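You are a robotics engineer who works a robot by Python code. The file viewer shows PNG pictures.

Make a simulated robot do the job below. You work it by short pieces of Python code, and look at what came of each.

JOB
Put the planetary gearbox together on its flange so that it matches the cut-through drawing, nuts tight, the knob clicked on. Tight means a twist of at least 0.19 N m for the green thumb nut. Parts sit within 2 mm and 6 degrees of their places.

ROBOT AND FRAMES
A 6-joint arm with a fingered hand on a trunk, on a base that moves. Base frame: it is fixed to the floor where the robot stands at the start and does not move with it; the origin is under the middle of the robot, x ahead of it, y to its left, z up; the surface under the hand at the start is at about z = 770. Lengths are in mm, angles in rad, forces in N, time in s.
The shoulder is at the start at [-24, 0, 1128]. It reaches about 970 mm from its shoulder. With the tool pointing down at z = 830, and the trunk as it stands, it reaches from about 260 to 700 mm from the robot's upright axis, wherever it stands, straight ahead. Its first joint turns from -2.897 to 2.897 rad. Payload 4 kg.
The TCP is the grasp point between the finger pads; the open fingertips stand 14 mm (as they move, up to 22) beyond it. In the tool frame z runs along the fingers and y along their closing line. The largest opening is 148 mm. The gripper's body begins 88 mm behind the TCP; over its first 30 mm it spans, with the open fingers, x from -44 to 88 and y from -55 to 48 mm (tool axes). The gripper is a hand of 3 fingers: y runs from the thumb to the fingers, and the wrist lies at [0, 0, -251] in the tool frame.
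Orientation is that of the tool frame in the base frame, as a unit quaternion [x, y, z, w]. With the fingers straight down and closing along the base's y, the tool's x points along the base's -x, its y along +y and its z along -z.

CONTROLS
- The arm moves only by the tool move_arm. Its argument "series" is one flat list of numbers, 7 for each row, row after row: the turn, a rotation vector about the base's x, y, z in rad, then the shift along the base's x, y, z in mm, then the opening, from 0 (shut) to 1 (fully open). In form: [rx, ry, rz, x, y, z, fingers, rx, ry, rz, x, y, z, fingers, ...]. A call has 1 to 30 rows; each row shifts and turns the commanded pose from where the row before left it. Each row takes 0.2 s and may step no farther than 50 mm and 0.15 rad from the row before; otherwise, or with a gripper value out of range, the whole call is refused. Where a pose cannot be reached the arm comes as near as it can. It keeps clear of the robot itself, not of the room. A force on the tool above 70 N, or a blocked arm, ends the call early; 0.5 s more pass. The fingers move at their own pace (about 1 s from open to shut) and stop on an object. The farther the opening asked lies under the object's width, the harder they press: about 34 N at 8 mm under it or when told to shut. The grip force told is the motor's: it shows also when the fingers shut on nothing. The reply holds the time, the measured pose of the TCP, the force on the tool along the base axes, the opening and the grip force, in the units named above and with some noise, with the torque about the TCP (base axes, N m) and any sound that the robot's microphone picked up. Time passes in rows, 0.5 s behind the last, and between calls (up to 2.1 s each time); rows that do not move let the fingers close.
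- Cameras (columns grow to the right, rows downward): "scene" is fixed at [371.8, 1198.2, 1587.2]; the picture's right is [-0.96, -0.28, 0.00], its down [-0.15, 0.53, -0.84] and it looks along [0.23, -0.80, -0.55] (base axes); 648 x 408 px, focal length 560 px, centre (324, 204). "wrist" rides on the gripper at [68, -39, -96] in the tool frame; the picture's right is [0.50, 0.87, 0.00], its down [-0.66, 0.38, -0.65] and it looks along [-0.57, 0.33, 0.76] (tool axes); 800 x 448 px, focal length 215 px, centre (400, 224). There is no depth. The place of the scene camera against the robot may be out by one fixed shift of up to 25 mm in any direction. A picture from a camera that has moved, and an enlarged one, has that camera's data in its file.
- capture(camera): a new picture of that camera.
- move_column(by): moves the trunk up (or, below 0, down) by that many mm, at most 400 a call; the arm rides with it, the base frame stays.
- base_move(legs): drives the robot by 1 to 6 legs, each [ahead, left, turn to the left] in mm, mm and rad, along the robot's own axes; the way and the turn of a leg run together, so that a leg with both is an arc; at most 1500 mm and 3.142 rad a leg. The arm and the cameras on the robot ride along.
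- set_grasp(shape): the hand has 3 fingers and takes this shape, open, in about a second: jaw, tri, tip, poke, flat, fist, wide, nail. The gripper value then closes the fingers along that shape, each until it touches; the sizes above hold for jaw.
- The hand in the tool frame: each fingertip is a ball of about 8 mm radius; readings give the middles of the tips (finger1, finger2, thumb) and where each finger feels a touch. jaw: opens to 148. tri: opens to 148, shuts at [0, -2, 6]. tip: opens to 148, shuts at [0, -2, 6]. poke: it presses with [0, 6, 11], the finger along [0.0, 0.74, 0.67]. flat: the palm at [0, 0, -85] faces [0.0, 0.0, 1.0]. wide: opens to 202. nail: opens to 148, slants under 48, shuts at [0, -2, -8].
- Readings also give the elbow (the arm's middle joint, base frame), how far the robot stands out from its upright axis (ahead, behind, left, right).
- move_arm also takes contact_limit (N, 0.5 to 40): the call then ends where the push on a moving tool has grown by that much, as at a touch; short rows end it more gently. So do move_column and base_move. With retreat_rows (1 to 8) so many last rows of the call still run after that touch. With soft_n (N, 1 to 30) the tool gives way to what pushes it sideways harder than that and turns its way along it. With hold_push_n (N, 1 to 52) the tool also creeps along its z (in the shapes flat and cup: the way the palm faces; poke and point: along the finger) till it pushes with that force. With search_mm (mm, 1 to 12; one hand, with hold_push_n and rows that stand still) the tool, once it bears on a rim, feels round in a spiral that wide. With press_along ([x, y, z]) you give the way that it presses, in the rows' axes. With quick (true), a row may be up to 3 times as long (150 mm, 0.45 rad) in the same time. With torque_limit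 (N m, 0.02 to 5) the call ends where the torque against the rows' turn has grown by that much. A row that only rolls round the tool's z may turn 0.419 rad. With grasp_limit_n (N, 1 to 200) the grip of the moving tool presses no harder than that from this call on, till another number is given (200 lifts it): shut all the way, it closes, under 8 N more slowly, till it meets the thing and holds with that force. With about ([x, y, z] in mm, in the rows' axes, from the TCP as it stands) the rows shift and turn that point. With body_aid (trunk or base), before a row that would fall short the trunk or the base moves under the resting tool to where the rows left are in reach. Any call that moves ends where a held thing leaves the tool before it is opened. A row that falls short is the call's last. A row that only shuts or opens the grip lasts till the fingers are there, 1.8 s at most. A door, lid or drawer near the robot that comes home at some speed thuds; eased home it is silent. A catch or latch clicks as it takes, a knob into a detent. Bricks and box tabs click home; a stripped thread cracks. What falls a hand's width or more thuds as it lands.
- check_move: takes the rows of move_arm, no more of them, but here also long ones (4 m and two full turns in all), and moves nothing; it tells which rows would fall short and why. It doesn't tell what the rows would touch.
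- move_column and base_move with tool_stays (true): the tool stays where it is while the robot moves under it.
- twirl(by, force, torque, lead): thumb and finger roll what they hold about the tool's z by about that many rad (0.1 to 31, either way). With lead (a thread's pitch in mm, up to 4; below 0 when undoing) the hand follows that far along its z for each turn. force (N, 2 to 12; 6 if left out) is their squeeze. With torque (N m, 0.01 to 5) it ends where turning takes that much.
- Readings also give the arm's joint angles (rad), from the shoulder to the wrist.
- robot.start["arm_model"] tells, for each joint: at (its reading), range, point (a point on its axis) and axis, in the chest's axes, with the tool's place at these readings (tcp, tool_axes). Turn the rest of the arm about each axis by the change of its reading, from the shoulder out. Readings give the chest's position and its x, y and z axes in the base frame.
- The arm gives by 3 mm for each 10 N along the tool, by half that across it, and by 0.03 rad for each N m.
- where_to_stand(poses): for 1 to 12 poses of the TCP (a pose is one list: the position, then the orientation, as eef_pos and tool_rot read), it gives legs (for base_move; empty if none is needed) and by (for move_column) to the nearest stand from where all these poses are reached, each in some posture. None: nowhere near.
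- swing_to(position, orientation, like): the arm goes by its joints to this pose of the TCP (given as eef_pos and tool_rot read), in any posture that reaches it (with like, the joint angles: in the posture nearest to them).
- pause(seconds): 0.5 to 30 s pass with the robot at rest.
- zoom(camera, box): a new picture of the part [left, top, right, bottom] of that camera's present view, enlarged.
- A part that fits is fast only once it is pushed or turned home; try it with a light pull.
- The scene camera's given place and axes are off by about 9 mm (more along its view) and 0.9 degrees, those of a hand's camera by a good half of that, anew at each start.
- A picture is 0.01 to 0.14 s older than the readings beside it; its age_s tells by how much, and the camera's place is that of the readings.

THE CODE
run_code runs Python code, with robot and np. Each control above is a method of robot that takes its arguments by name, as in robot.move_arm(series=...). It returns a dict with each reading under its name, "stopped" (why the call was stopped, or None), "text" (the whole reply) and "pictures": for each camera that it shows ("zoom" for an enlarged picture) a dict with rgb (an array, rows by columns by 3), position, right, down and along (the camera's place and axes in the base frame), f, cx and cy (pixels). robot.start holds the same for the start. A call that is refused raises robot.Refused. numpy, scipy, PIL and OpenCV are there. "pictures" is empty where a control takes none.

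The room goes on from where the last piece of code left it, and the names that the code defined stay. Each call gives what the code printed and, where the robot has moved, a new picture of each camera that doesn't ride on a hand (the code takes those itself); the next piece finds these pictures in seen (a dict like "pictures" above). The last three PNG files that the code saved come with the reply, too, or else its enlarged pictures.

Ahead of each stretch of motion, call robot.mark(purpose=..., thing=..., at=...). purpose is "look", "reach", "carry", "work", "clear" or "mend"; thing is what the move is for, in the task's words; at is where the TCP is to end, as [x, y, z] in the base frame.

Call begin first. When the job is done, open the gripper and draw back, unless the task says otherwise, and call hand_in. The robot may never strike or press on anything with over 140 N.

Request:
begin()

```text
The code runs in /workdir/runs/start0.
time: 0.0
eef_pos: [365.4, -184.8, 1047.2]
tool_rot: [0.001, 1.0, 0.0, 0.0]
contact_force: [0.4, -0.1, 1.3]
wrist_torque: [-0.01, 0.01, -0.05]
finger_gap: 147.7
grasp_force: 0.0
shape: jaw
fingertips: [[71.2, 41.1, 5.9], [-71.2, 41.1, 6.3], [0.1, -82.1, 5.9]]
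joint angles: [0.471, 0.148, 0.0, 1.965, 0.075, 0.915, -2.084]
elbow: [106.7, -39.1, 1478.3]
trunk travel left (down, up): [-278.0, 39.0]
robot x, y, heading: [3.0, 0.6, 0.002]
stands out: [448.0, 276.0, 337.0, 276.0]
chest position: [-52.8, 0.6, 1132.2]
chest axes: [[0.9916, 0.0, -0.1294], [0.0, 1.0, 0.0], [0.1294, 0.0, 0.9916]]
at 0 s; pictures: scene
```

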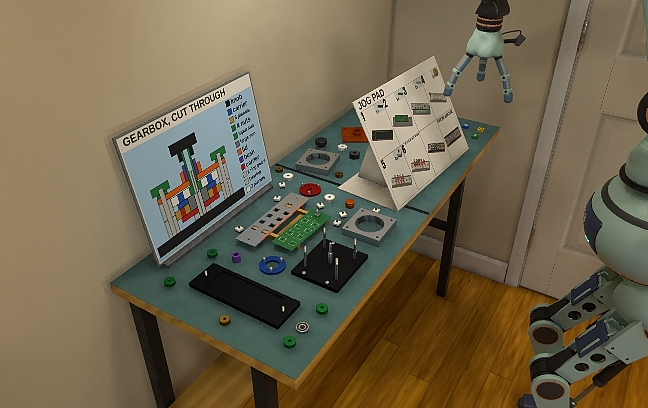

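```python
from PIL import Image
import json
print({k:v for k,v in robot.start.items() if k not in ('pictures','text')})
def save(p,name):
    Image.fromarray(p['rgb']).save(name)
def zoom(cam,box,name=None):
    r=robot.zoom(camera=cam,box=box)
    p=r['pictures']['zoom']
    if name: save(p,name)
    return p
p=zoom('scene',[105,65,275,270],'z1.png')
print(p['rgb'].shape,{k:v for k,v in p.items() if k!='rgb'})
p2=zoom('scene',[150,225,370,365],'z2.png')
p3=zoom('scene',[240,120,420,250],'z3.png')
```

```text
{'stopped': None, 'time': 0.0, 'eef_pos': [365.4, -184.8, 1047.2], 'tool_rot': [0.001, 1.0, 0.0, 0.0], 'contact_force': [0.4, -0.1, 1.3], 'wrist_torque': [-0.01, 0.01, -0.05], 'finger_gap': 147.7, 'grasp_force': 0.0, 'shape': 'jaw', 'fingertips': [[71.2, 41.1, 5.9], [-71.2, 41.1, 6.3], [0.1, -82.1, 5.9]], 'joint angles': [0.471, 0.148, 0.0, 1.965, 0.075, 0.915, -2.084], 'elbow': [106.7, -39.1, 1478.3], 'trunk travel left (down, up)': [-278.0, 39.0], 'robot x, y, heading': [3.0, 0.6, 0.002], 'stands out': [448.0, 276.0, 337.0, 276.0], 'chest position': [-52.8, 0.6, 1132.2], 'chest axes': [[0.9916, 0.0, -0.1294], [0.0, 1.0, 0.0], [0.1294, 0.0, 0.9916]], 'arm_model': {'at': [0.47141, 0.14818, 0.0, 1.96454, 0.07435, 0.91438, -2.08427], 'range': [[-2.86234, 2.86234], [-1.46608, 2.05949], [0.0, 0.0], [0.03491, 2.56563], [-2.86234, 2.86234], [-2.00713, 2.00713], [-3.00197, 3.00197]], 'point': [[30.0, 0.0, -167.5], [30.0, 0.0, 0.0], [44.8, -7.5, 111.1], [112.7, -42.2, 364.7], [214.6, -94.1, 340.2], [394.0, -185.5, 219.0], [403.1, -185.5, 149.6]], 'axis': [[0.0, 0.0, -1.0], [0.4541, 0.8909, 0.0], [0.0, 0.0, 0.0], [0.4541, 0.8909, 0.0], [0.7633, -0.3891, -0.5157], [0.487, 0.8711, 0.0636], [0.1296, 0.0, -0.9916]], 'slides': [False, False, False, False, False, False, False], 'tcp':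 [426.5, -185.5, -29.5], 'tool_axes': [[-0.9916, 0.0, -0.1296], [0.0, 1.0, 0.0], [0.1296, 0.0, -0.9916]]}}
(408, 648, 3) {'position': array([ 371.8, 1198.2, 1587.2]), 'right': array([-0.9598, -0.2808,  0.    ]), 'down': array([-0.1544,  0.5278, -0.8352]), 'along': array([ 0.2345, -0.8016, -0.5499]), 'f': 1115.5, 'cx': 590.7, 'cy': 276.6, 'age_s': 0.02}
at 0 s; pictures: z1.png, z2.png, z3.png
```

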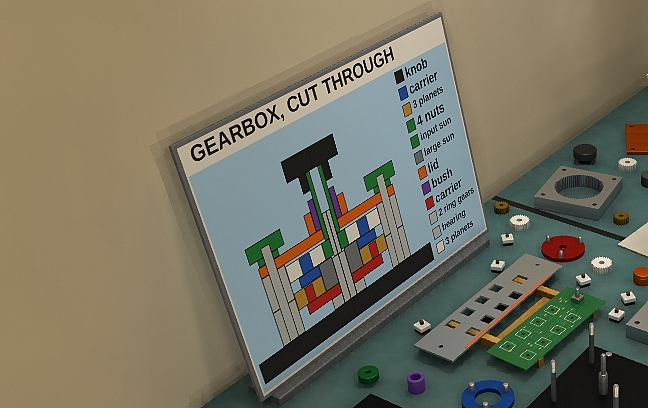

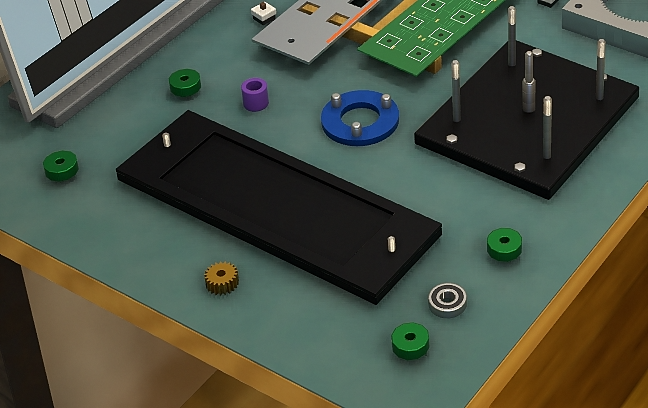

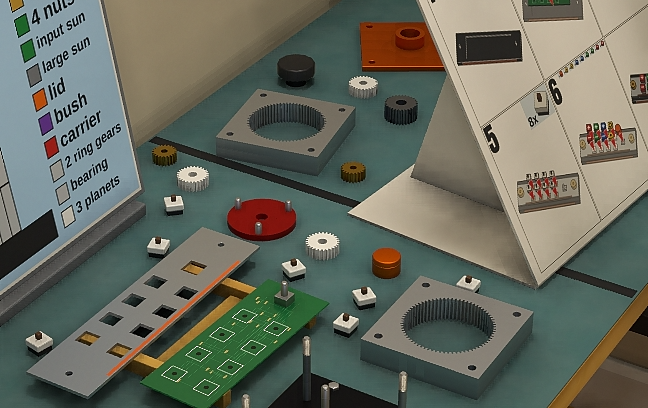

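```python
p=zoom('scene',[140,130,248,240],'z1.png')
p2=zoom('scene',[190,80,298,200],'z2.png')
r=robot.capture(camera='wrist')
w0=r['pictures']['wrist']; save(w0,'w0.png'); print({k:v for k,v in w0.items() if k!='rgb'})
```

```text
{'position': array([ 299. , -224.8, 1143.5]), 'right': array([-0.5003,  0.8658, -0.0019]), 'down': array([0.6544, 0.3796, 0.6539]), 'along': array([ 0.5669,  0.3259, -0.7566]), 'f': 215.3, 'cx': 400.0, 'cy': 224.0, 'age_s': 0.029}
at 0 s; pictures: z1.png, z2.png, w0.png
```

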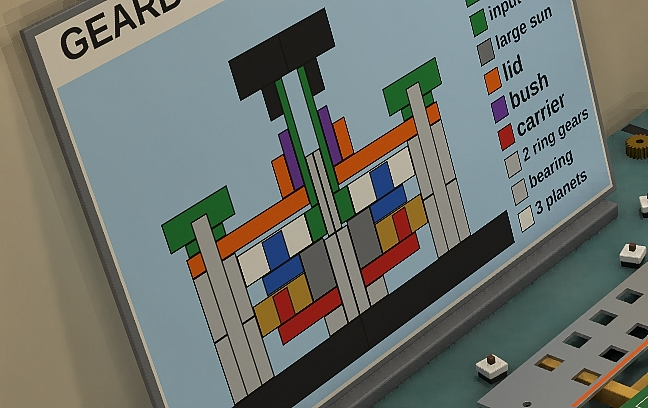

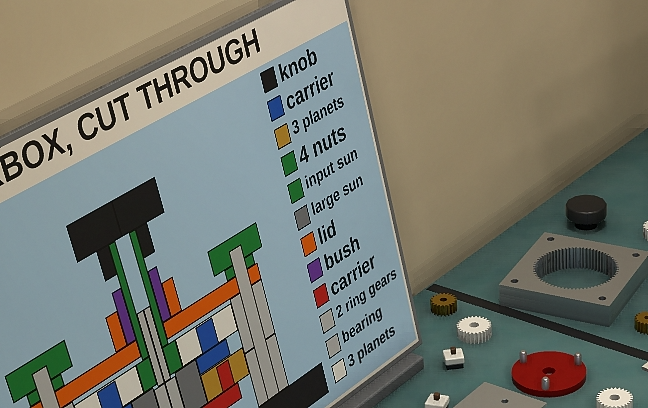

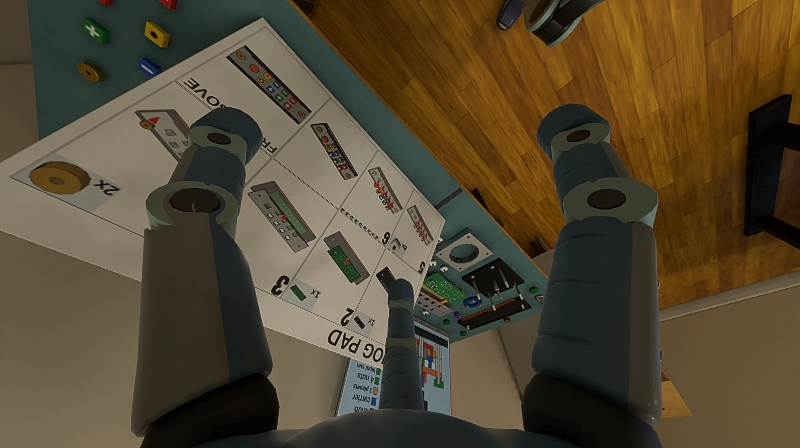

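```python
import cv2
def ray(p,u,v):
    d=p['along']+p['right']*(u-p['cx'])/p['f']+p['down']*(v-p['cy'])/p['f']
    return d/np.linalg.norm(d)
def px2w(p,u,v,z):
    d=ray(p,u,v); t=(z-p['position'][2])/d[2]
    return p['position']+t*d
def w2px(p,P):
    d=np.asarray(P,float)-p['position']
    zc=d@p['along']
    return np.stack([p['cx']+p['f']*(d@p['right'])/zc,p['cy']+p['f']*(d@p['down'])/zc],-1)
S=robot.start['pictures']['scene']
# mosaic of the scene at 6x
def mosaic(x0,y0,x1,y1):
    W,H=108,68
    nx=int(np.ceil((x1-x0)/W)); ny=int(np.ceil((y1-y0)/H))
    img=np.zeros((ny*408,nx*648,3),np.uint8)
    for j in range(ny):
        for i in range(nx):
            q=zoom('scene',[x0+i*W,y0+j*H,x0+(i+1)*W,y0+(j+1)*H])
            img[j*408:(j+1)*408,i*648:(i+1)*648]=q['rgb']
            if i==0 and j==0: m=dict(q)
    m['rgb']=img
    return m
M=mosaic(100,60,532,400)
print(M['rgb'].shape,M['f'],M['cx'],M['cy'])
save(M,'M.png')
def crop(p,x0,y0,x1,y1,name,s=1):
    im=Image.fromarray(p['rgb'][y0:y1,x0:x1])
    if s!=1: im=im.resize((int((x1-x0)*s),int((y1-y0)*s)),Image.LANCZOS)
    im.save(name)
def ortho(p,xr,yr,z,res,name,grid=50):
    # picture: up=+x, left=+y
    xs=np.arange(xr[1],xr[0],-res); ys=np.arange(yr[1],yr[0],-res)
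    X,Y=np.meshgrid(xs,ys,indexing='ij')
    P=np.stack([X,Y,np.full_like(X,z,dtype=float)],-1)
    uv=w2px(p,P).astype(np.float32)
    im=cv2.remap(p['rgb'],uv[...,0]-0.5,uv[...,1]-0.5,cv2.INTER_CUBIC)
    im=np.ascontiguousarray(im)
    if grid:
        for x in np.arange(np.ceil(xr[0]/grid)*grid,xr[1],grid):
            r_=int(round((xr[1]-x)/res)); cv2.line(im,(0,r_),(12,r_),(255,255,0),1); cv2.putText(im,str(int(x)),(14,r_+4),0,0.4,(255,255,0),1)
        for y in np.arange(np.ceil(yr[0]/grid)*grid,yr[1],grid):
            c_=int(round((yr[1]-y)/res)); cv2.line(im,(c_,0),(c_,12),(255,255,0),1); cv2.putText(im,str(int(y)),(c_-10,24),0,0.4,(255,255,0),1)
        for x in np.arange(np.ceil(xr[0]/grid)*grid,xr[1],grid):
            for y in np.arange(np.ceil(yr[0]/grid)*grid,yr[1],grid):
                cv2.circle(im,(int(round((yr[1]-y)/res)),int(round((xr[1]-x)/res))),1,(255,255,0),-1)
    if name: Image.fromarray(im).save(name)
    return im
ortho(M,(300,950),(-500,650),770,0.8,'o.png')
```

```text
(2040, 2592, 3) 3362.9 1344.0 864.0
at 0 s; pictures: o.png
```

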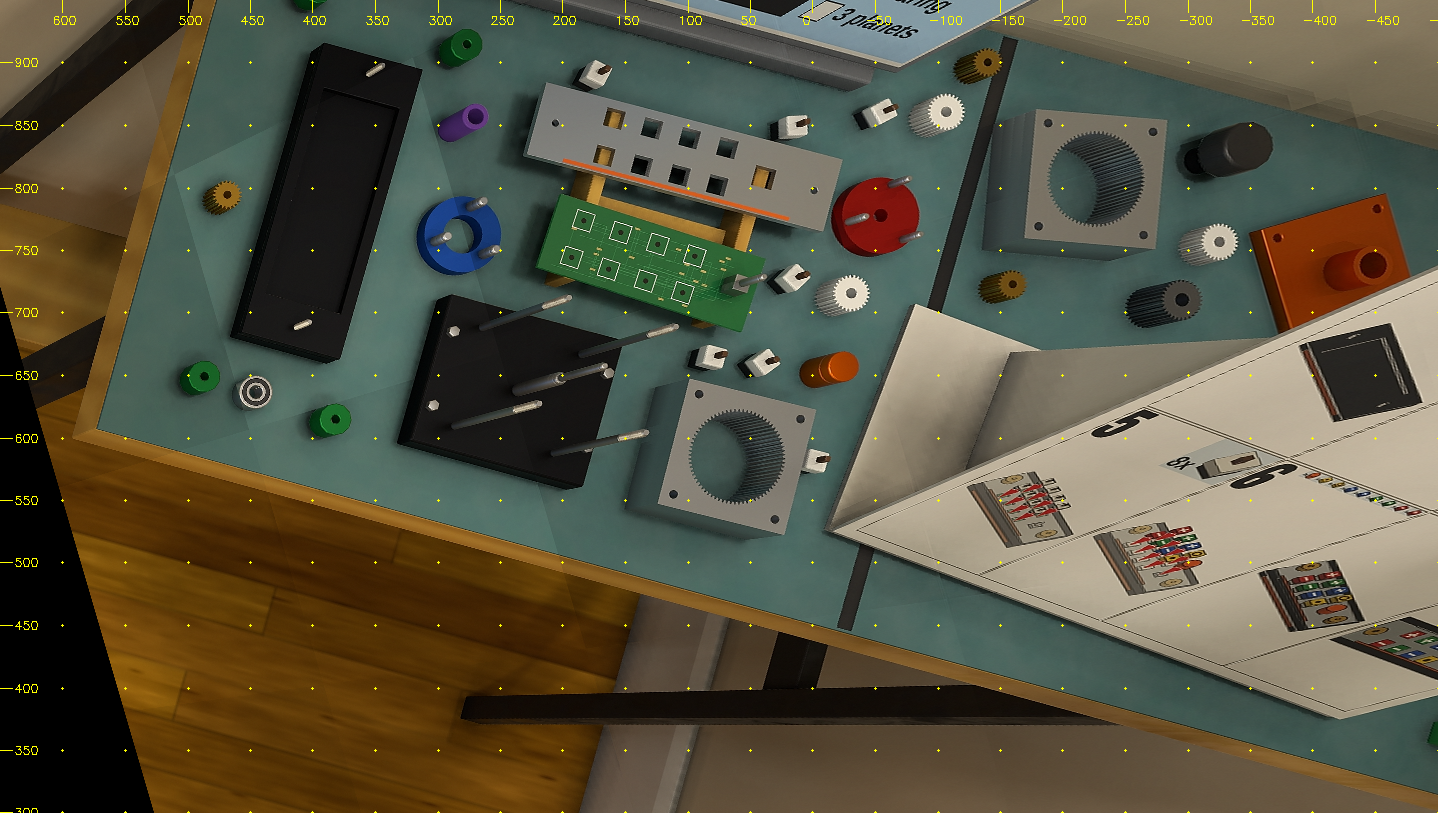

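```python
ortho(M,(200,1100),(-1000,650),770,1.1,'o.png')
crop(M,50,0,1150,1300,'c1.png')
crop(M,1200,0,2500,900,'c2.png')
```

```text
at 0 s; pictures: o.png, c1.png, c2.png
```

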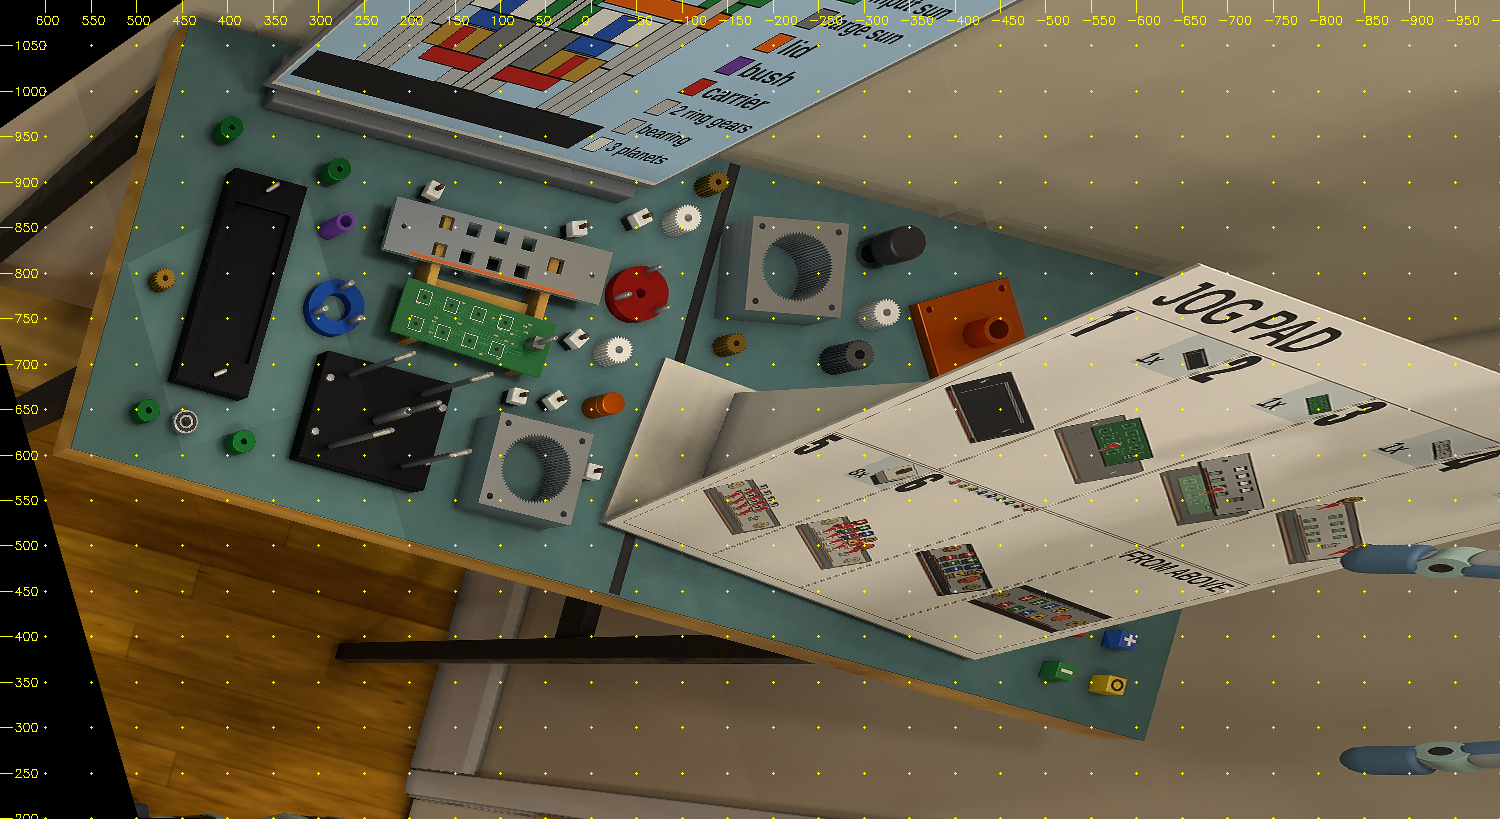

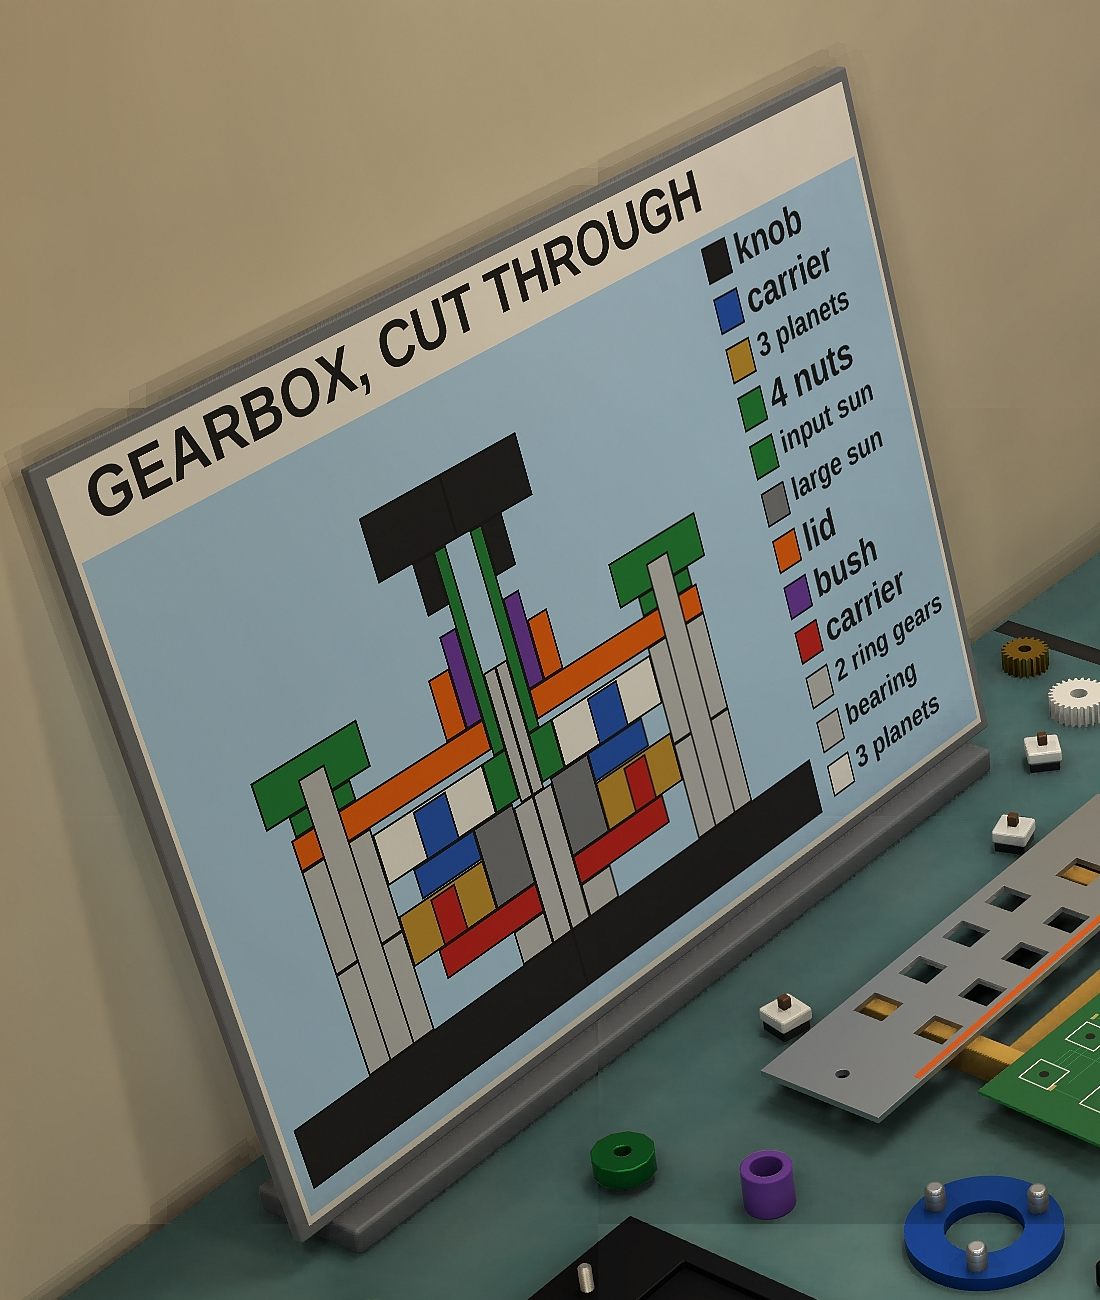

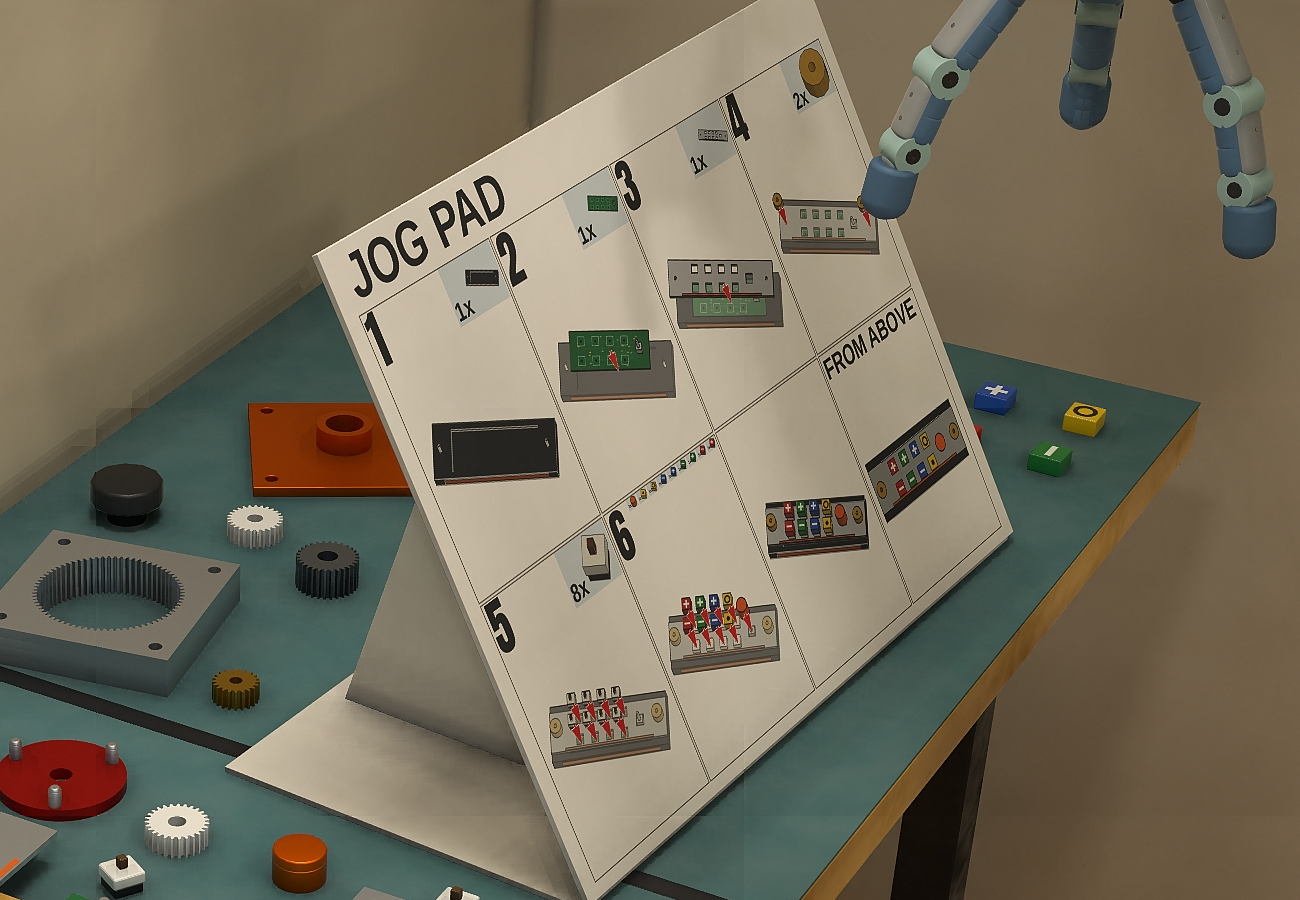

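```python
src=np.float32([[97,478],[891,82],[1031,722],[360,1225]])
# find real aspect from the rays
from scipy.optimize import least_squares
R=[ray(M,*s) for s in src]
def f(t):
    P=[M['position']+t[i]*R[i] for i in range(4)]
    return np.r_[P[0]-P[1]+P[2]-P[3], P[3][2]-778]
t=least_squares(f,[1300]*4).x
P=[M['position']+t[i]*R[i] for i in range(4)]
print(np.round(P)); wd=np.linalg.norm(P[0]-P[1]); ht=np.linalg.norm(P[0]-P[3]); print(wd,ht)
s=3.5
dst=np.float32([[0,0],[wd*s,0],[wd*s,ht*s],[0,ht*s]])
Hm=cv2.getPerspectiveTransform(src,dst)
D=cv2.warpPerspective(M['rgb'],Hm,(int(wd*s),int(ht*s)),flags=cv2.INTER_CUBIC)
Image.fromarray(D).save('d.png')
crop(M,300,1050,1650,1850,'c1.png')
crop(M,1000,400,1900,1150,'c2.png',1.6)
```

```text
[[1054.  348. 1078.]
 [ 940.  -63. 1081.]
 [ 889.  -51.  782.]
 [1003.  360.  778.]]
425.71007683691147 304.3086818520566
at 0 s; pictures: d.png, c1.png, c2.png
```

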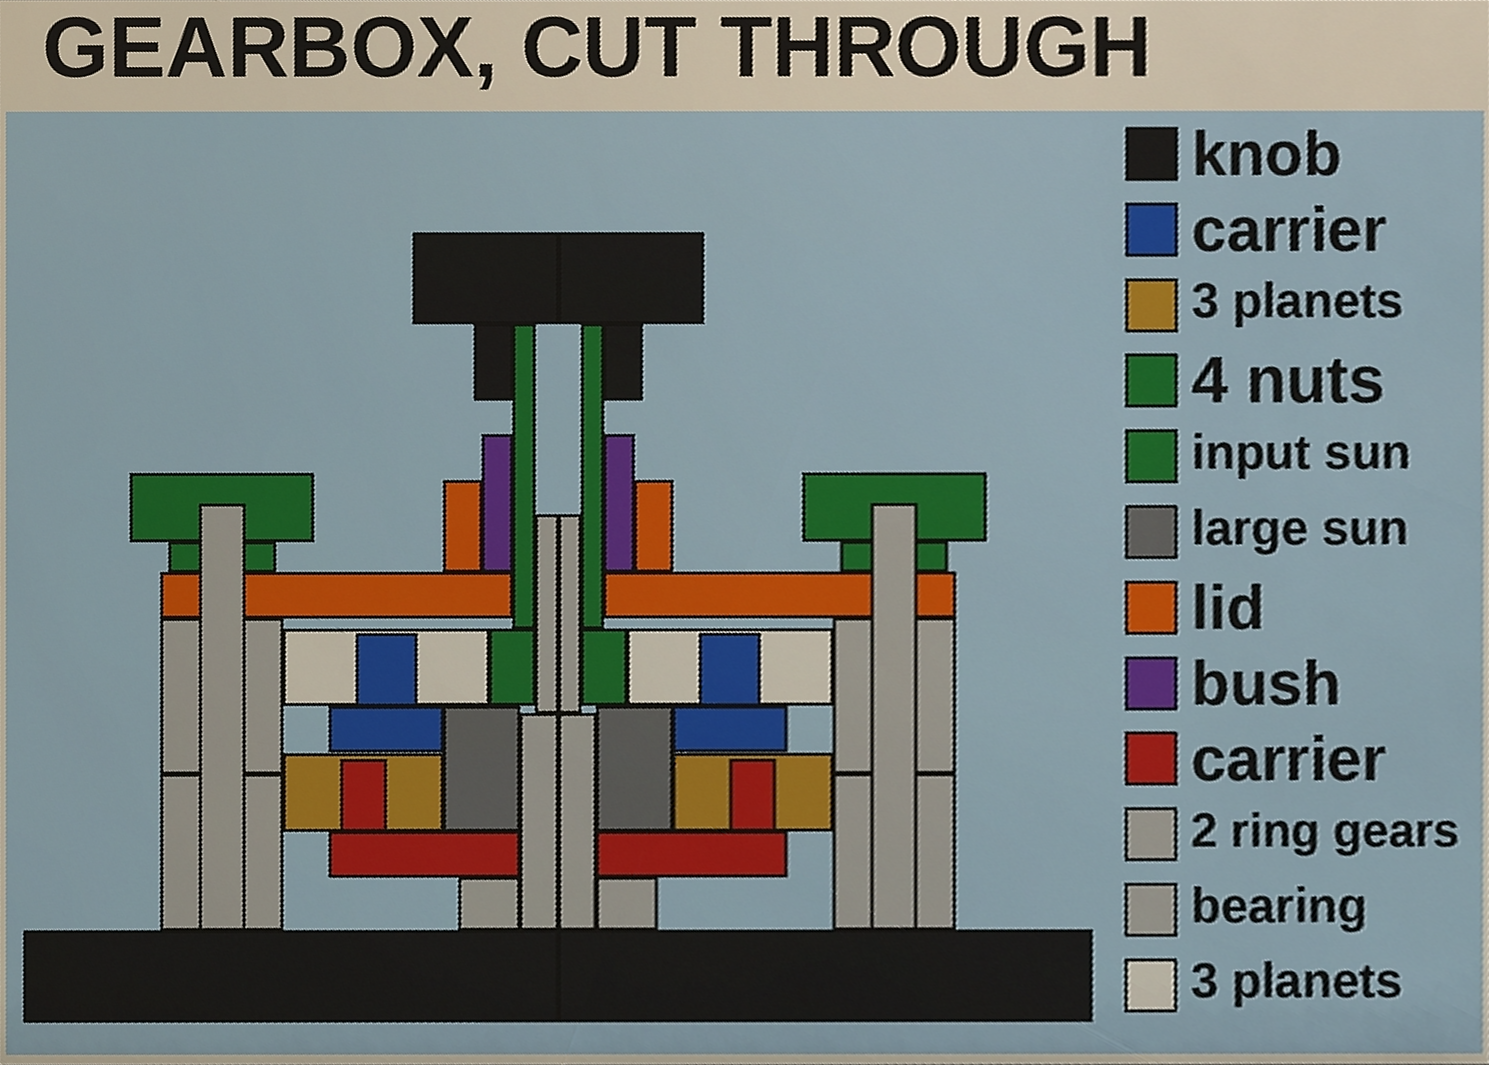

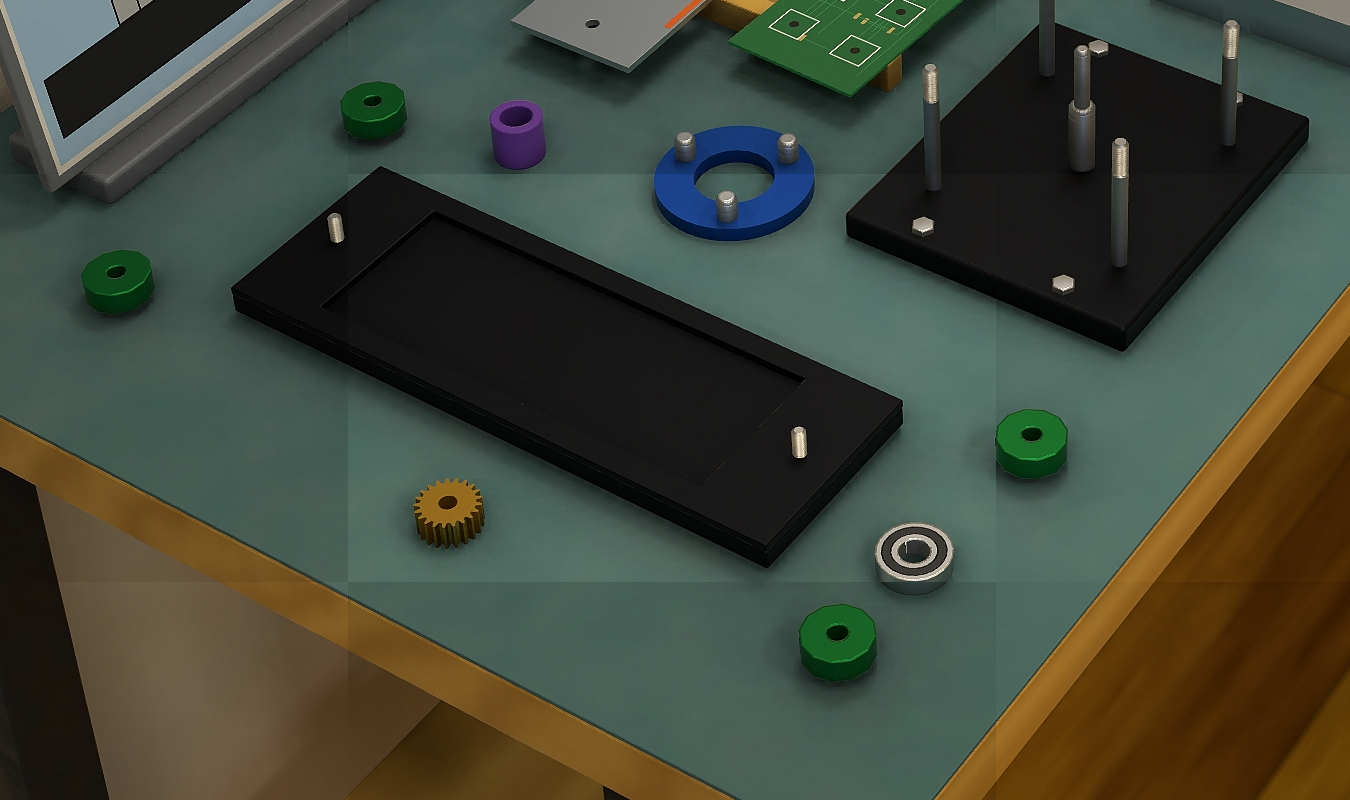

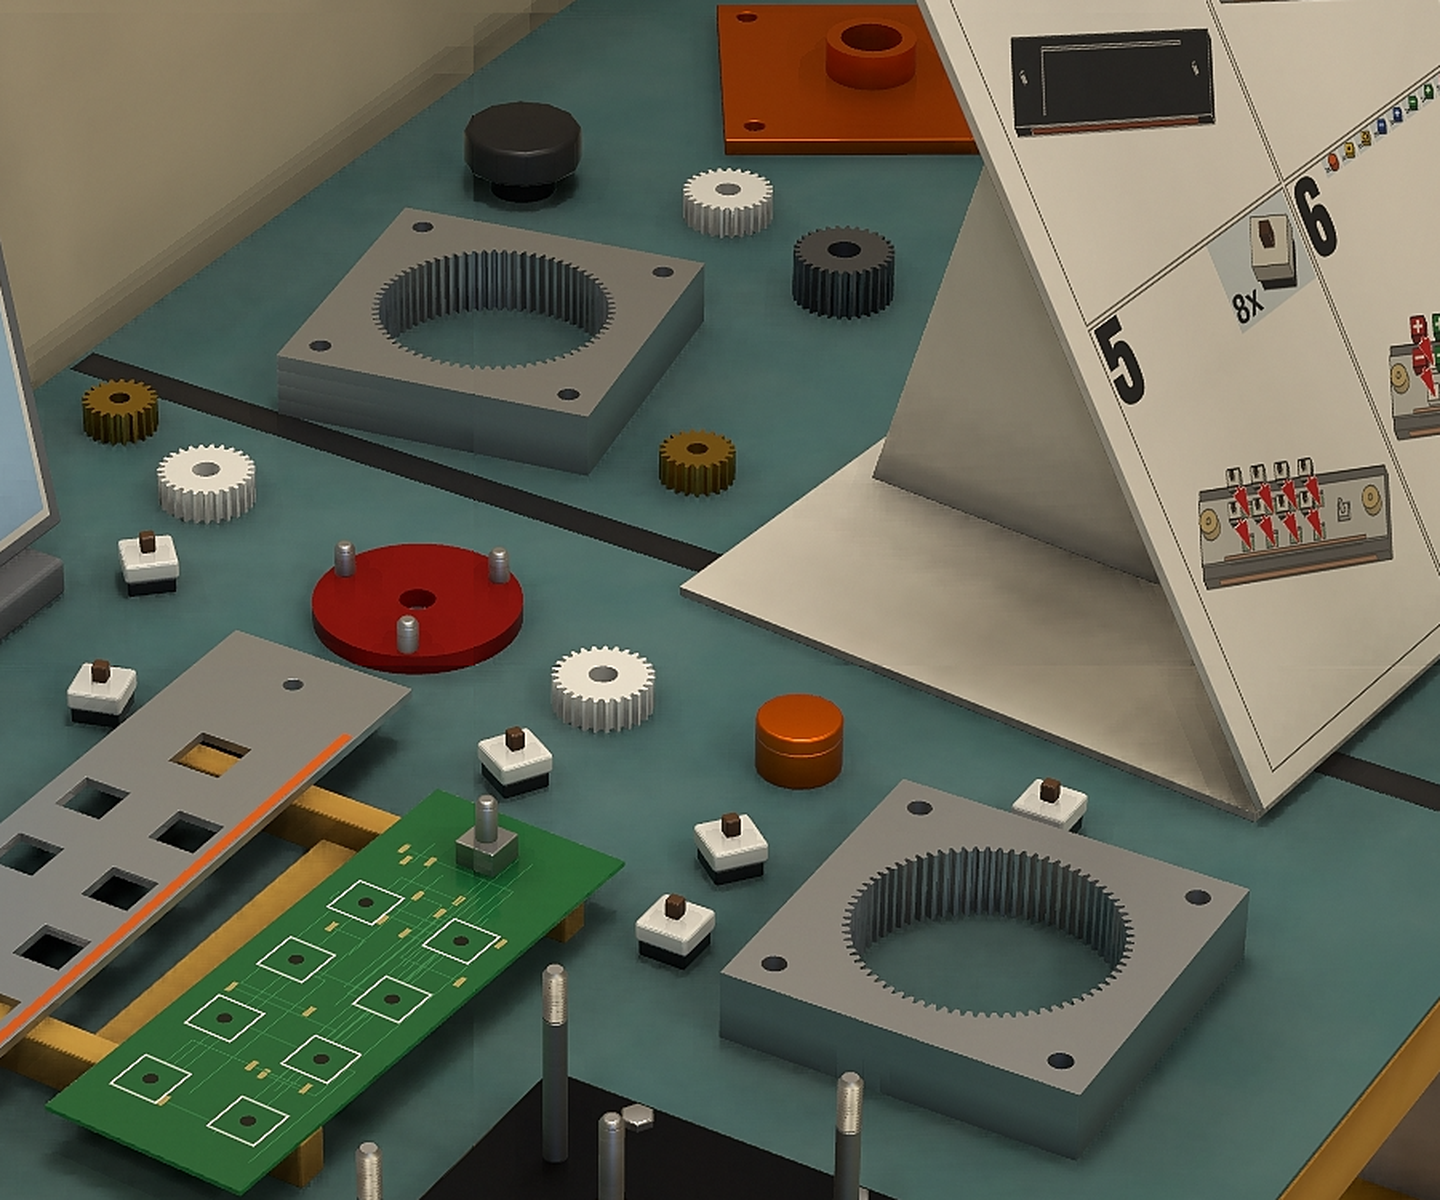

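```python
import time
from scipy.spatial.transform import Rotation as Rot
np.set_printoptions(precision=2,suppress=True,linewidth=150)
c1=lambda u,v:(u+300,v+1050)
c2=lambda u,v:(u/1.6+1000,v/1.6+400)
T=770
obs={'bearing':(c1(914.5,551),7),'nutA':(c1(1031.5,434),13),'nutB':(c1(837.5,632),13),'nutC':(c1(373,101),13),'nutD':(c1(116,272),13),
'gold1':(c1(448,502),10),'bush':(c1(517,116),18),'blue':(c1(734,176),6),
'studFL':(c1(1120.5,142),68),'studBL':(c1(931,68),68),'studFR':(c1(1231,24),68),'shaft':(c1(1082,49),66.4),'studBR':(c2(554,971),68),
'red':(c2(417,599),6),'white1':(c2(603,674),10),'white2':(c2(206,469),10),'white3':(c2(728,189),10),'gold2':(c2(697,449),10),'gold3':(c2(120,398),10),
'sun':(c2(844,249),16),'knob':(c2(522,128),22),'lid':(c2(871,38),18),
'r1a':(c2(919,807),20.5),'r1b':(c2(1198,897),20.5),'r1c':(c2(1060,1060),20.5),'r1d':(c2(774,963),20.5),
'r2a':(c2(423,227),20.5),'r2b':(c2(662,272),20.5),'r2c':(c2(568,394),20.5),'r2d':(c2(320,345),20.5),'lida':(c2(746,17),6),'lidb':(c2(754,125),6)}
P0={k:px2w(M,*uv,T+h) for k,(uv,h) in obs.items()}
for k,v in P0.items(): print(k,v)
for a,b in [('r1a','r1b'),('r1b','r1c'),('r1c','r1d'),('r1d','r1a'),('r2a','r2b'),('r2b','r2c'),('r2c','r2d'),('r2d','r2a'),('lida','lidb'),('studFL','studBL'),('studBL','studBR'),('studBR','studFR'),('studFR','studFL')]:
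    d=P0[b]-P0[a]; print(a,b,np.linalg.norm(d).round(1),np.degrees(np.arctan2(d[1],d[0])).round(1))
BL=px2w(M,*c2(1258,820),T); BR=px2w(M,1200+1013,537,T)
print('card bottom',BL,BR, px2w(M,*c2(681,592),T), px2w(M,*c2(875,480),T+2))
e=(BR-BL)/np.linalg.norm(BR-BL); d=ray(M,1513,256); t=((BL-M['position'])@e)/(d@e); print('card TL',M['position']+t*d)
def quat(psi): return (Rot.from_euler('z',psi)*Rot.from_quat([0,1,0,0])).as_quat()
for names in (['shaft','bearing'],['shaft','bearing','red','gold1','gold2','gold3','sun'],['shaft','nutD','nutB'],['shaft','lid','knob'],['shaft','nutD','nutB','lid','knob','gold3']):
    r=robot.where_to_stand(poses=[list(map(float,P0[n]))+list(map(float,quat(-1.5))) for n in names]); print(names,r['text'])
```

```text
bearing [634.47 451.92 777.  ]
nutA [611.27 394.72 783.  ]
nutB [645.06 497.68 783.  ]
nutC [906.27 291.27 783.  ]
nutD [951.44 407.84 783.  ]
gold1 [789.55 477.14 780.  ]
bush [846.34 289.92 788.  ]
blue [760.22 286.72 776.  ]
studFL [606.29 300.49 838.  ]
studBL [683.58 278.72 838.  ]
studFR [585.2  222.27 838.  ]
shaft [634.55 250.37 836.4 ]
studBR [662.71 200.74 838.  ]
red [775.23 -45.11 776.  ]
white1 [711.69 -15.79 780.  ]
white2 [855.01 -90.94 780.  ]
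white3 [ 752.26 -306.87  780.  ]
gold2 [ 718.73 -143.03  780.  ]
gold3 [ 893.99 -123.59  780.  ]
sun [ 704.06 -266.57  786.  ]
knob [ 821.76 -307.04  792.  ]
lid [ 730.12 -411.64  788.  ]
r1a [609.27  39.28 790.5 ]
r1b [530.81  59.53 790.5 ]
r1c [550.61 138.45 790.5 ]
r1d [628.6  118.51 790.5 ]
r2a [ 832.99 -235.34  790.5 ]
r2b [ 752.86 -227.8   790.5 ]
r2c [ 759.62 -146.23  790.5 ]
r2d [ 840.15 -153.9   790.5 ]
lida [ 780.69 -439.71  776.  ]
lidb [ 757.51 -361.06  776.  ]
r1a r1b 81.0 165.5
r1b r1c 81.4 75.9
r1c r1d 80.5 -14.3
r1d r1a 81.6 -103.7
r2a r2b 80.5 174.6
r2b r2c 81.9 85.3
r2c r2d 80.9 -5.4
r2d r2a 81.8 -95.0
lida lidb 82.0 106.4
studFL studBL 80.3 -15.7
studBL studBR 80.7 -105.0
studBR studFR 80.4 164.5
studFR studFL 81.0 74.9
card bottom [526.02 -10.15 770.  ] [ 374.4  -415.47  770.  ] [706.28 -79.34 770.  ] [ 666.6  -153.52  772.  ]
card TL [ 668.36  -63.39 1034.87]
['shaft', 'bearing'] legs: [[225.0, 75.0, 0.0]]
by: 0.0
['shaft', 'bearing', 'red', 'gold1', 'gold2', 'gold3', 'sun'] legs: [[375.0, 150.0, 0.0]]
by: 0.0
['shaft', 'nutD', 'nutB'] legs: [[375.0, 300.0, 0.0]]
by: 0.0
['shaft', 'lid', 'knob'] legs: [[300.0, -150.0, 0.0]]
by: 0.0
['shaft', 'nutD', 'nutB', 'lid', 'knob', 'gold3'] legs: [[450.0, 150.0, 0.0]]
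by: -200.0
at 0 s; pictures: scene
```

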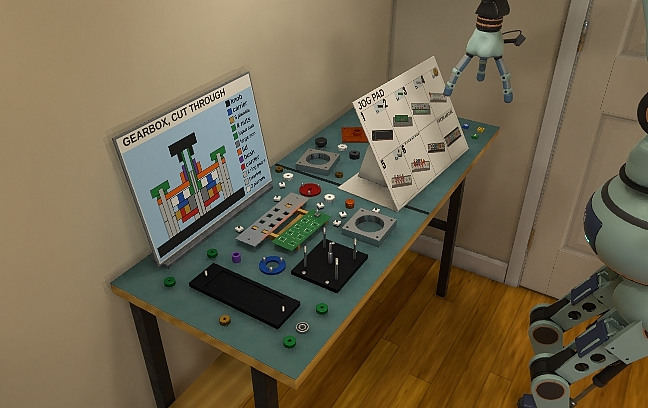

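```python
M2=mosaic(432,0,648,408)
crop(M2,0,0,1296,2448,'c1.png',0.5)
p=zoom('scene',[100,200,430,408],'z1.png')
p=zoom('wrist',[400,0,800,224],'z2.png')
for nm,cs in (('r1',[(904,779),(1249,888),(1078,1094),(720,972)]),('r2',[(406,208),(704,263),(588,417),(277,355)])):
    Q=[px2w(M,*c2(*c),790.5) for c in cs]; print(nm,[np.linalg.norm(Q[i]-Q[i-1]).round(1) for i in range(4)])
```

```text
r1 [np.float64(101.8), np.float64(100.2), np.float64(102.1), np.float64(100.3)]
r2 [np.float64(102.1), np.float64(100.6), np.float64(102.8), np.float64(101.0)]
at 0 s; pictures: c1.png, z1.png, z2.png
```

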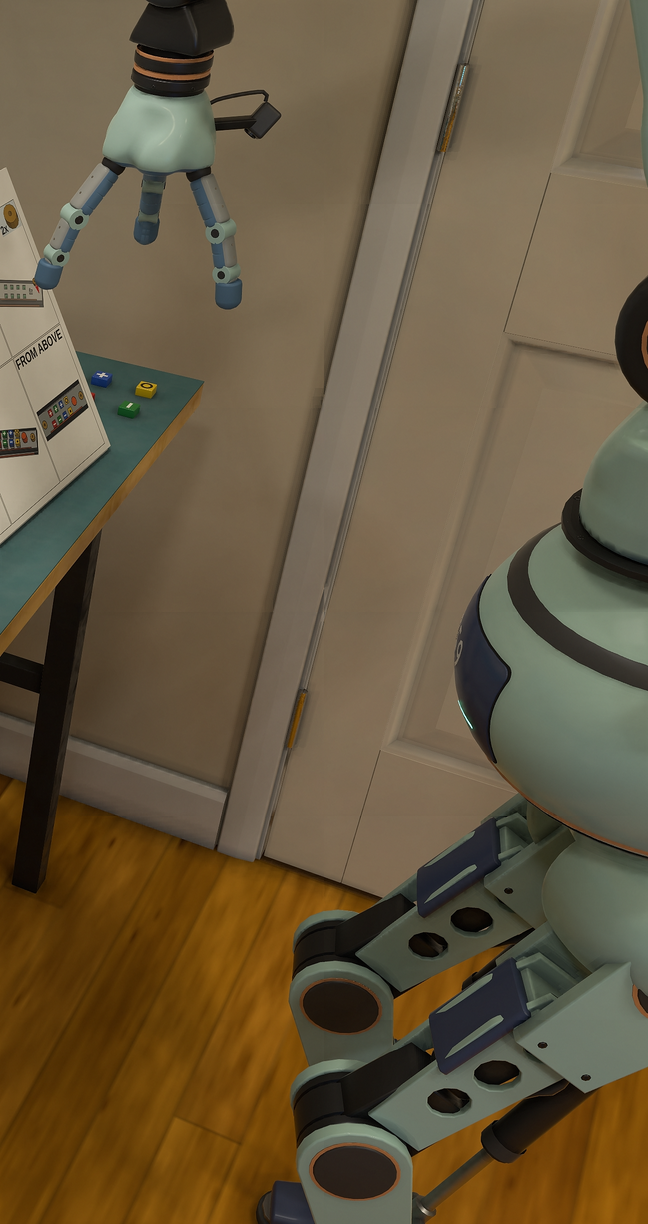

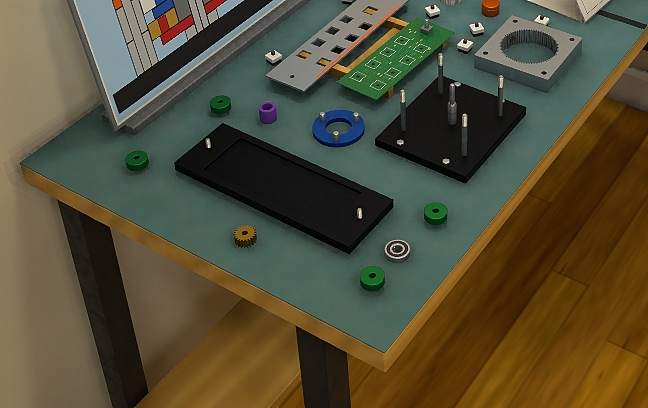

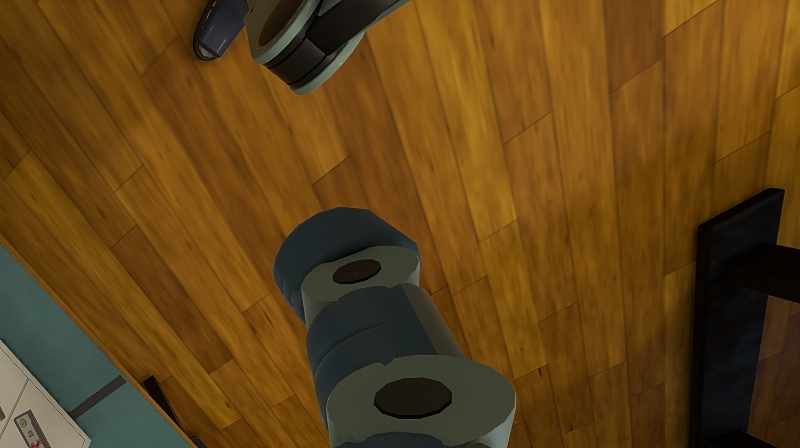

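```python
def px2plane(p,u,v,n,c):
    d=ray(p,u,v); n=np.array(n,float); t=(c-p['position']@n)/(d@n); return p['position']+t*d
print('torso front',px2plane(M2,910,1320,[0,1,0],0), 'knee L',px2plane(M2,590,2260,[0,1,0],100),'knee R',px2plane(M2,582,1960,[0,1,0],-100))
print('stand',px2w(w0,750,112,0),px2w(w0,790,95,0),px2w(w0,747,224,0))
print('table corners',px2w(S,296,381,770),px2w(S,111,283,770),px2w(S,500,127,770))
print('table leg R foot',px2w(M2,56,1780,0))
AM=robot.start['arm_model']
q0=np.array(AM['at']); PT=np.array(AM['point']); AX=np.array(AM['axis']); RNG=np.array(AM['range'])
def fk(q,chest=None,joints=False):
    R=np.eye(3); t=np.zeros(3); pts=[]
    for i in range(7):
        pts.append(R@PT[i]+t)
        if i==2: continue
        Ri=Rot.from_rotvec(AX[i]/np.linalg.norm(AX[i])*(q[i]-q0[i])).as_matrix()
        t=t+R@(PT[i]-Ri@PT[i]); R=R@Ri
    p=R@np.array(AM['tcp'])+t; Rt=R@np.array(AM['tool_axes']).T
    if chest is not None:
        c,A=chest; p=c+A@p; Rt=A@Rt; pts=[c+A@x for x in pts]
    return (p,Rt,np.array(pts)) if joints else (p,Rt)
ch0=(np.array(robot.start['chest position']),np.array(robot.start['chest axes']).T)
print(fk(q0,ch0,True))
cur=np.array(robot.start['eef_pos'])
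for tgt in ([700,0,780],[720,0,780],[740,0,780],[770,0,780],[800,0,780],[850,0,780],[300,0,800],[250,0,800],[700,0,900],[650,0,1050],[600,0,1100]):
    r=robot.check_move(series=[0,0,0]+list(map(float,np.array(tgt)-cur))+[1]); print(tgt,r['text'])
```

```text
torso front [ 91.31   0.   837.21] knee L [125.64 100.   393.11] knee R [ 124.36 -100.    381.33]
stand [-311.12 1372.06    0.  ] [-427.16 1429.93    0.  ] [ -61.42 2366.25    0.  ]
table corners [606.51 574.59 770.  ] [1078.67  438.67  770.  ] [ 286.03 -608.89  770.  ]
table leg R foot [ 390.36 -585.41    0.  ]
(array([ 366.3 , -184.9 , 1047.76]), array([[-1.,  0.,  0.],
       [ 0.,  1.,  0.],
       [-0.,  0., -1.]]), array([[ -44.73,    0.6 ,  962.23],
       [ -23.05,    0.6 , 1128.32],
       [   6.  ,   -6.9 , 1236.57],
       [ 106.15,  -41.6 , 1479.25],
       [ 204.02,  -93.5 , 1441.77],
       [ 366.23, -184.9 , 1298.38],
       [ 366.27, -184.9 , 1228.38]]))
[700, 0, 780] would fall short: row 1 (row 1: the arm is stretched; short by 8.0 mm and 0.0 rad; no clear posture reaches the last pose from here; it does with the base 100.0 mm ahead and 0.0 to the left; it does with the tool turned by [0.0, -0.262, 0.0] rad about the base axes; with body_aid the robot looks for a place from which the rows are in reach)
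fingertips at the last pose, as now bent (base frame): [[629.0, 40.0, 775.0], [771.0, 40.0, 775.0], [700.0, -83.0, 775.0]]
[720, 0, 780] would fall short: row 1 (row 1: the arm is stretched; short by 33.0 mm and 0.0 rad; no clear posture reaches the last pose from here; it does with the base 100.0 mm ahead and 0.0 to the left; it does with the tool turned by [0.0, -0.524, 0.0] rad about the base axes; with body_aid the robot looks for a place from which the rows are in reach)
fingertips at the last pose, as now bent (base frame): [[649.0, 40.0, 775.0], [791.0, 40.0, 775.0], [720.0, -83.0, 775.0]]
[740, 0, 780] would fall short: row 1 (row 1: the arm is stretched; short by 59.0 mm and 0.0 rad; no clear posture reaches the last pose from here; it does with the base 100.0 mm ahead and 0.0 to the left; it does with the tool turned by [0.0, -0.524, 0.0] rad about the base axes; with body_aid the robot looks for a place from which the rows are in reach)
fingertips at the last pose, as now bent (base frame): [[669.0, 40.0, 775.0], [811.0, 40.0, 775.0], [740.0, -83.0, 775.0]]
[770, 0, 780] would fall short: row 1 (row 1: the arm is stretched; short by 93.0 mm and 0.0 rad; no clear posture reaches the last pose from here; it does with the base 200.0 mm ahead and 0.0 to the left; with body_aid the robot looks for a place from which the rows are in reach)
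fingertips at the last pose, as now bent (base frame): [[699.0, 40.0, 775.0], [841.0, 40.0, 775.0], [770.0, -83.0, 775.0]]
[800, 0, 780] would fall short: row 1 (row 1: the arm is stretched; short by 129.0 mm and 0.0 rad; no clear posture reaches the last pose from here; it does with the base 200.0 mm ahead and 0.0 to the left; with body_aid the robot looks for a place from which the rows are in reach)
fingertips at the last pose, as now bent (base frame): [[729.0, 40.0, 775.0], [871.0, 40.0, 775.0], [800.0, -83.0, 775.0]]
[850, 0, 780] would fall short: row 1 (row 1: the arm is stretched; short by 185.0 mm and 0.0 rad; no clear posture reaches the last pose from here; it does with the base 300.0 mm ahead and 0.0 to the left; with body_aid the robot looks for a place from which the rows are in reach)
fingertips at the last pose, as now bent (base frame): [[779.0, 40.0, 775.0], [921.0, 40.0, 775.0], [850.0, -83.0, 775.0]]
[300, 0, 800] every row is in reach
fingertips at the last pose, as now bent (base frame): [[229.0, 40.0, 795.0], [371.0, 40.0, 795.0], [300.0, -83.0, 795.0]]
[250, 0, 800] every row is in reach
fingertips at the last pose, as now bent (base frame): [[179.0, 40.0, 795.0], [321.0, 40.0, 795.0], [250.0, -83.0, 795.0]]
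[700, 0, 900] every row is in reach
fingertips at the last pose, as now bent (base frame): [[629.0, 40.0, 895.0], [771.0, 40.0, 895.0], [700.0, -83.0, 895.0]]
[650, 0, 1050] every row is in reach
fingertips at the last pose, as now bent (base frame): [[579.0, 40.0, 1045.0], [721.0, 40.0, 1045.0], [650.0, -83.0, 1045.0]]
[600, 0, 1100] every row is in reach
fingertips at the last pose, as now bent (base frame): [[529.0, 40.0, 1095.0], [671.0, 40.0, 1095.0], [600.0, -83.0, 1095.0]]
at 0 s; pictures: scene
```

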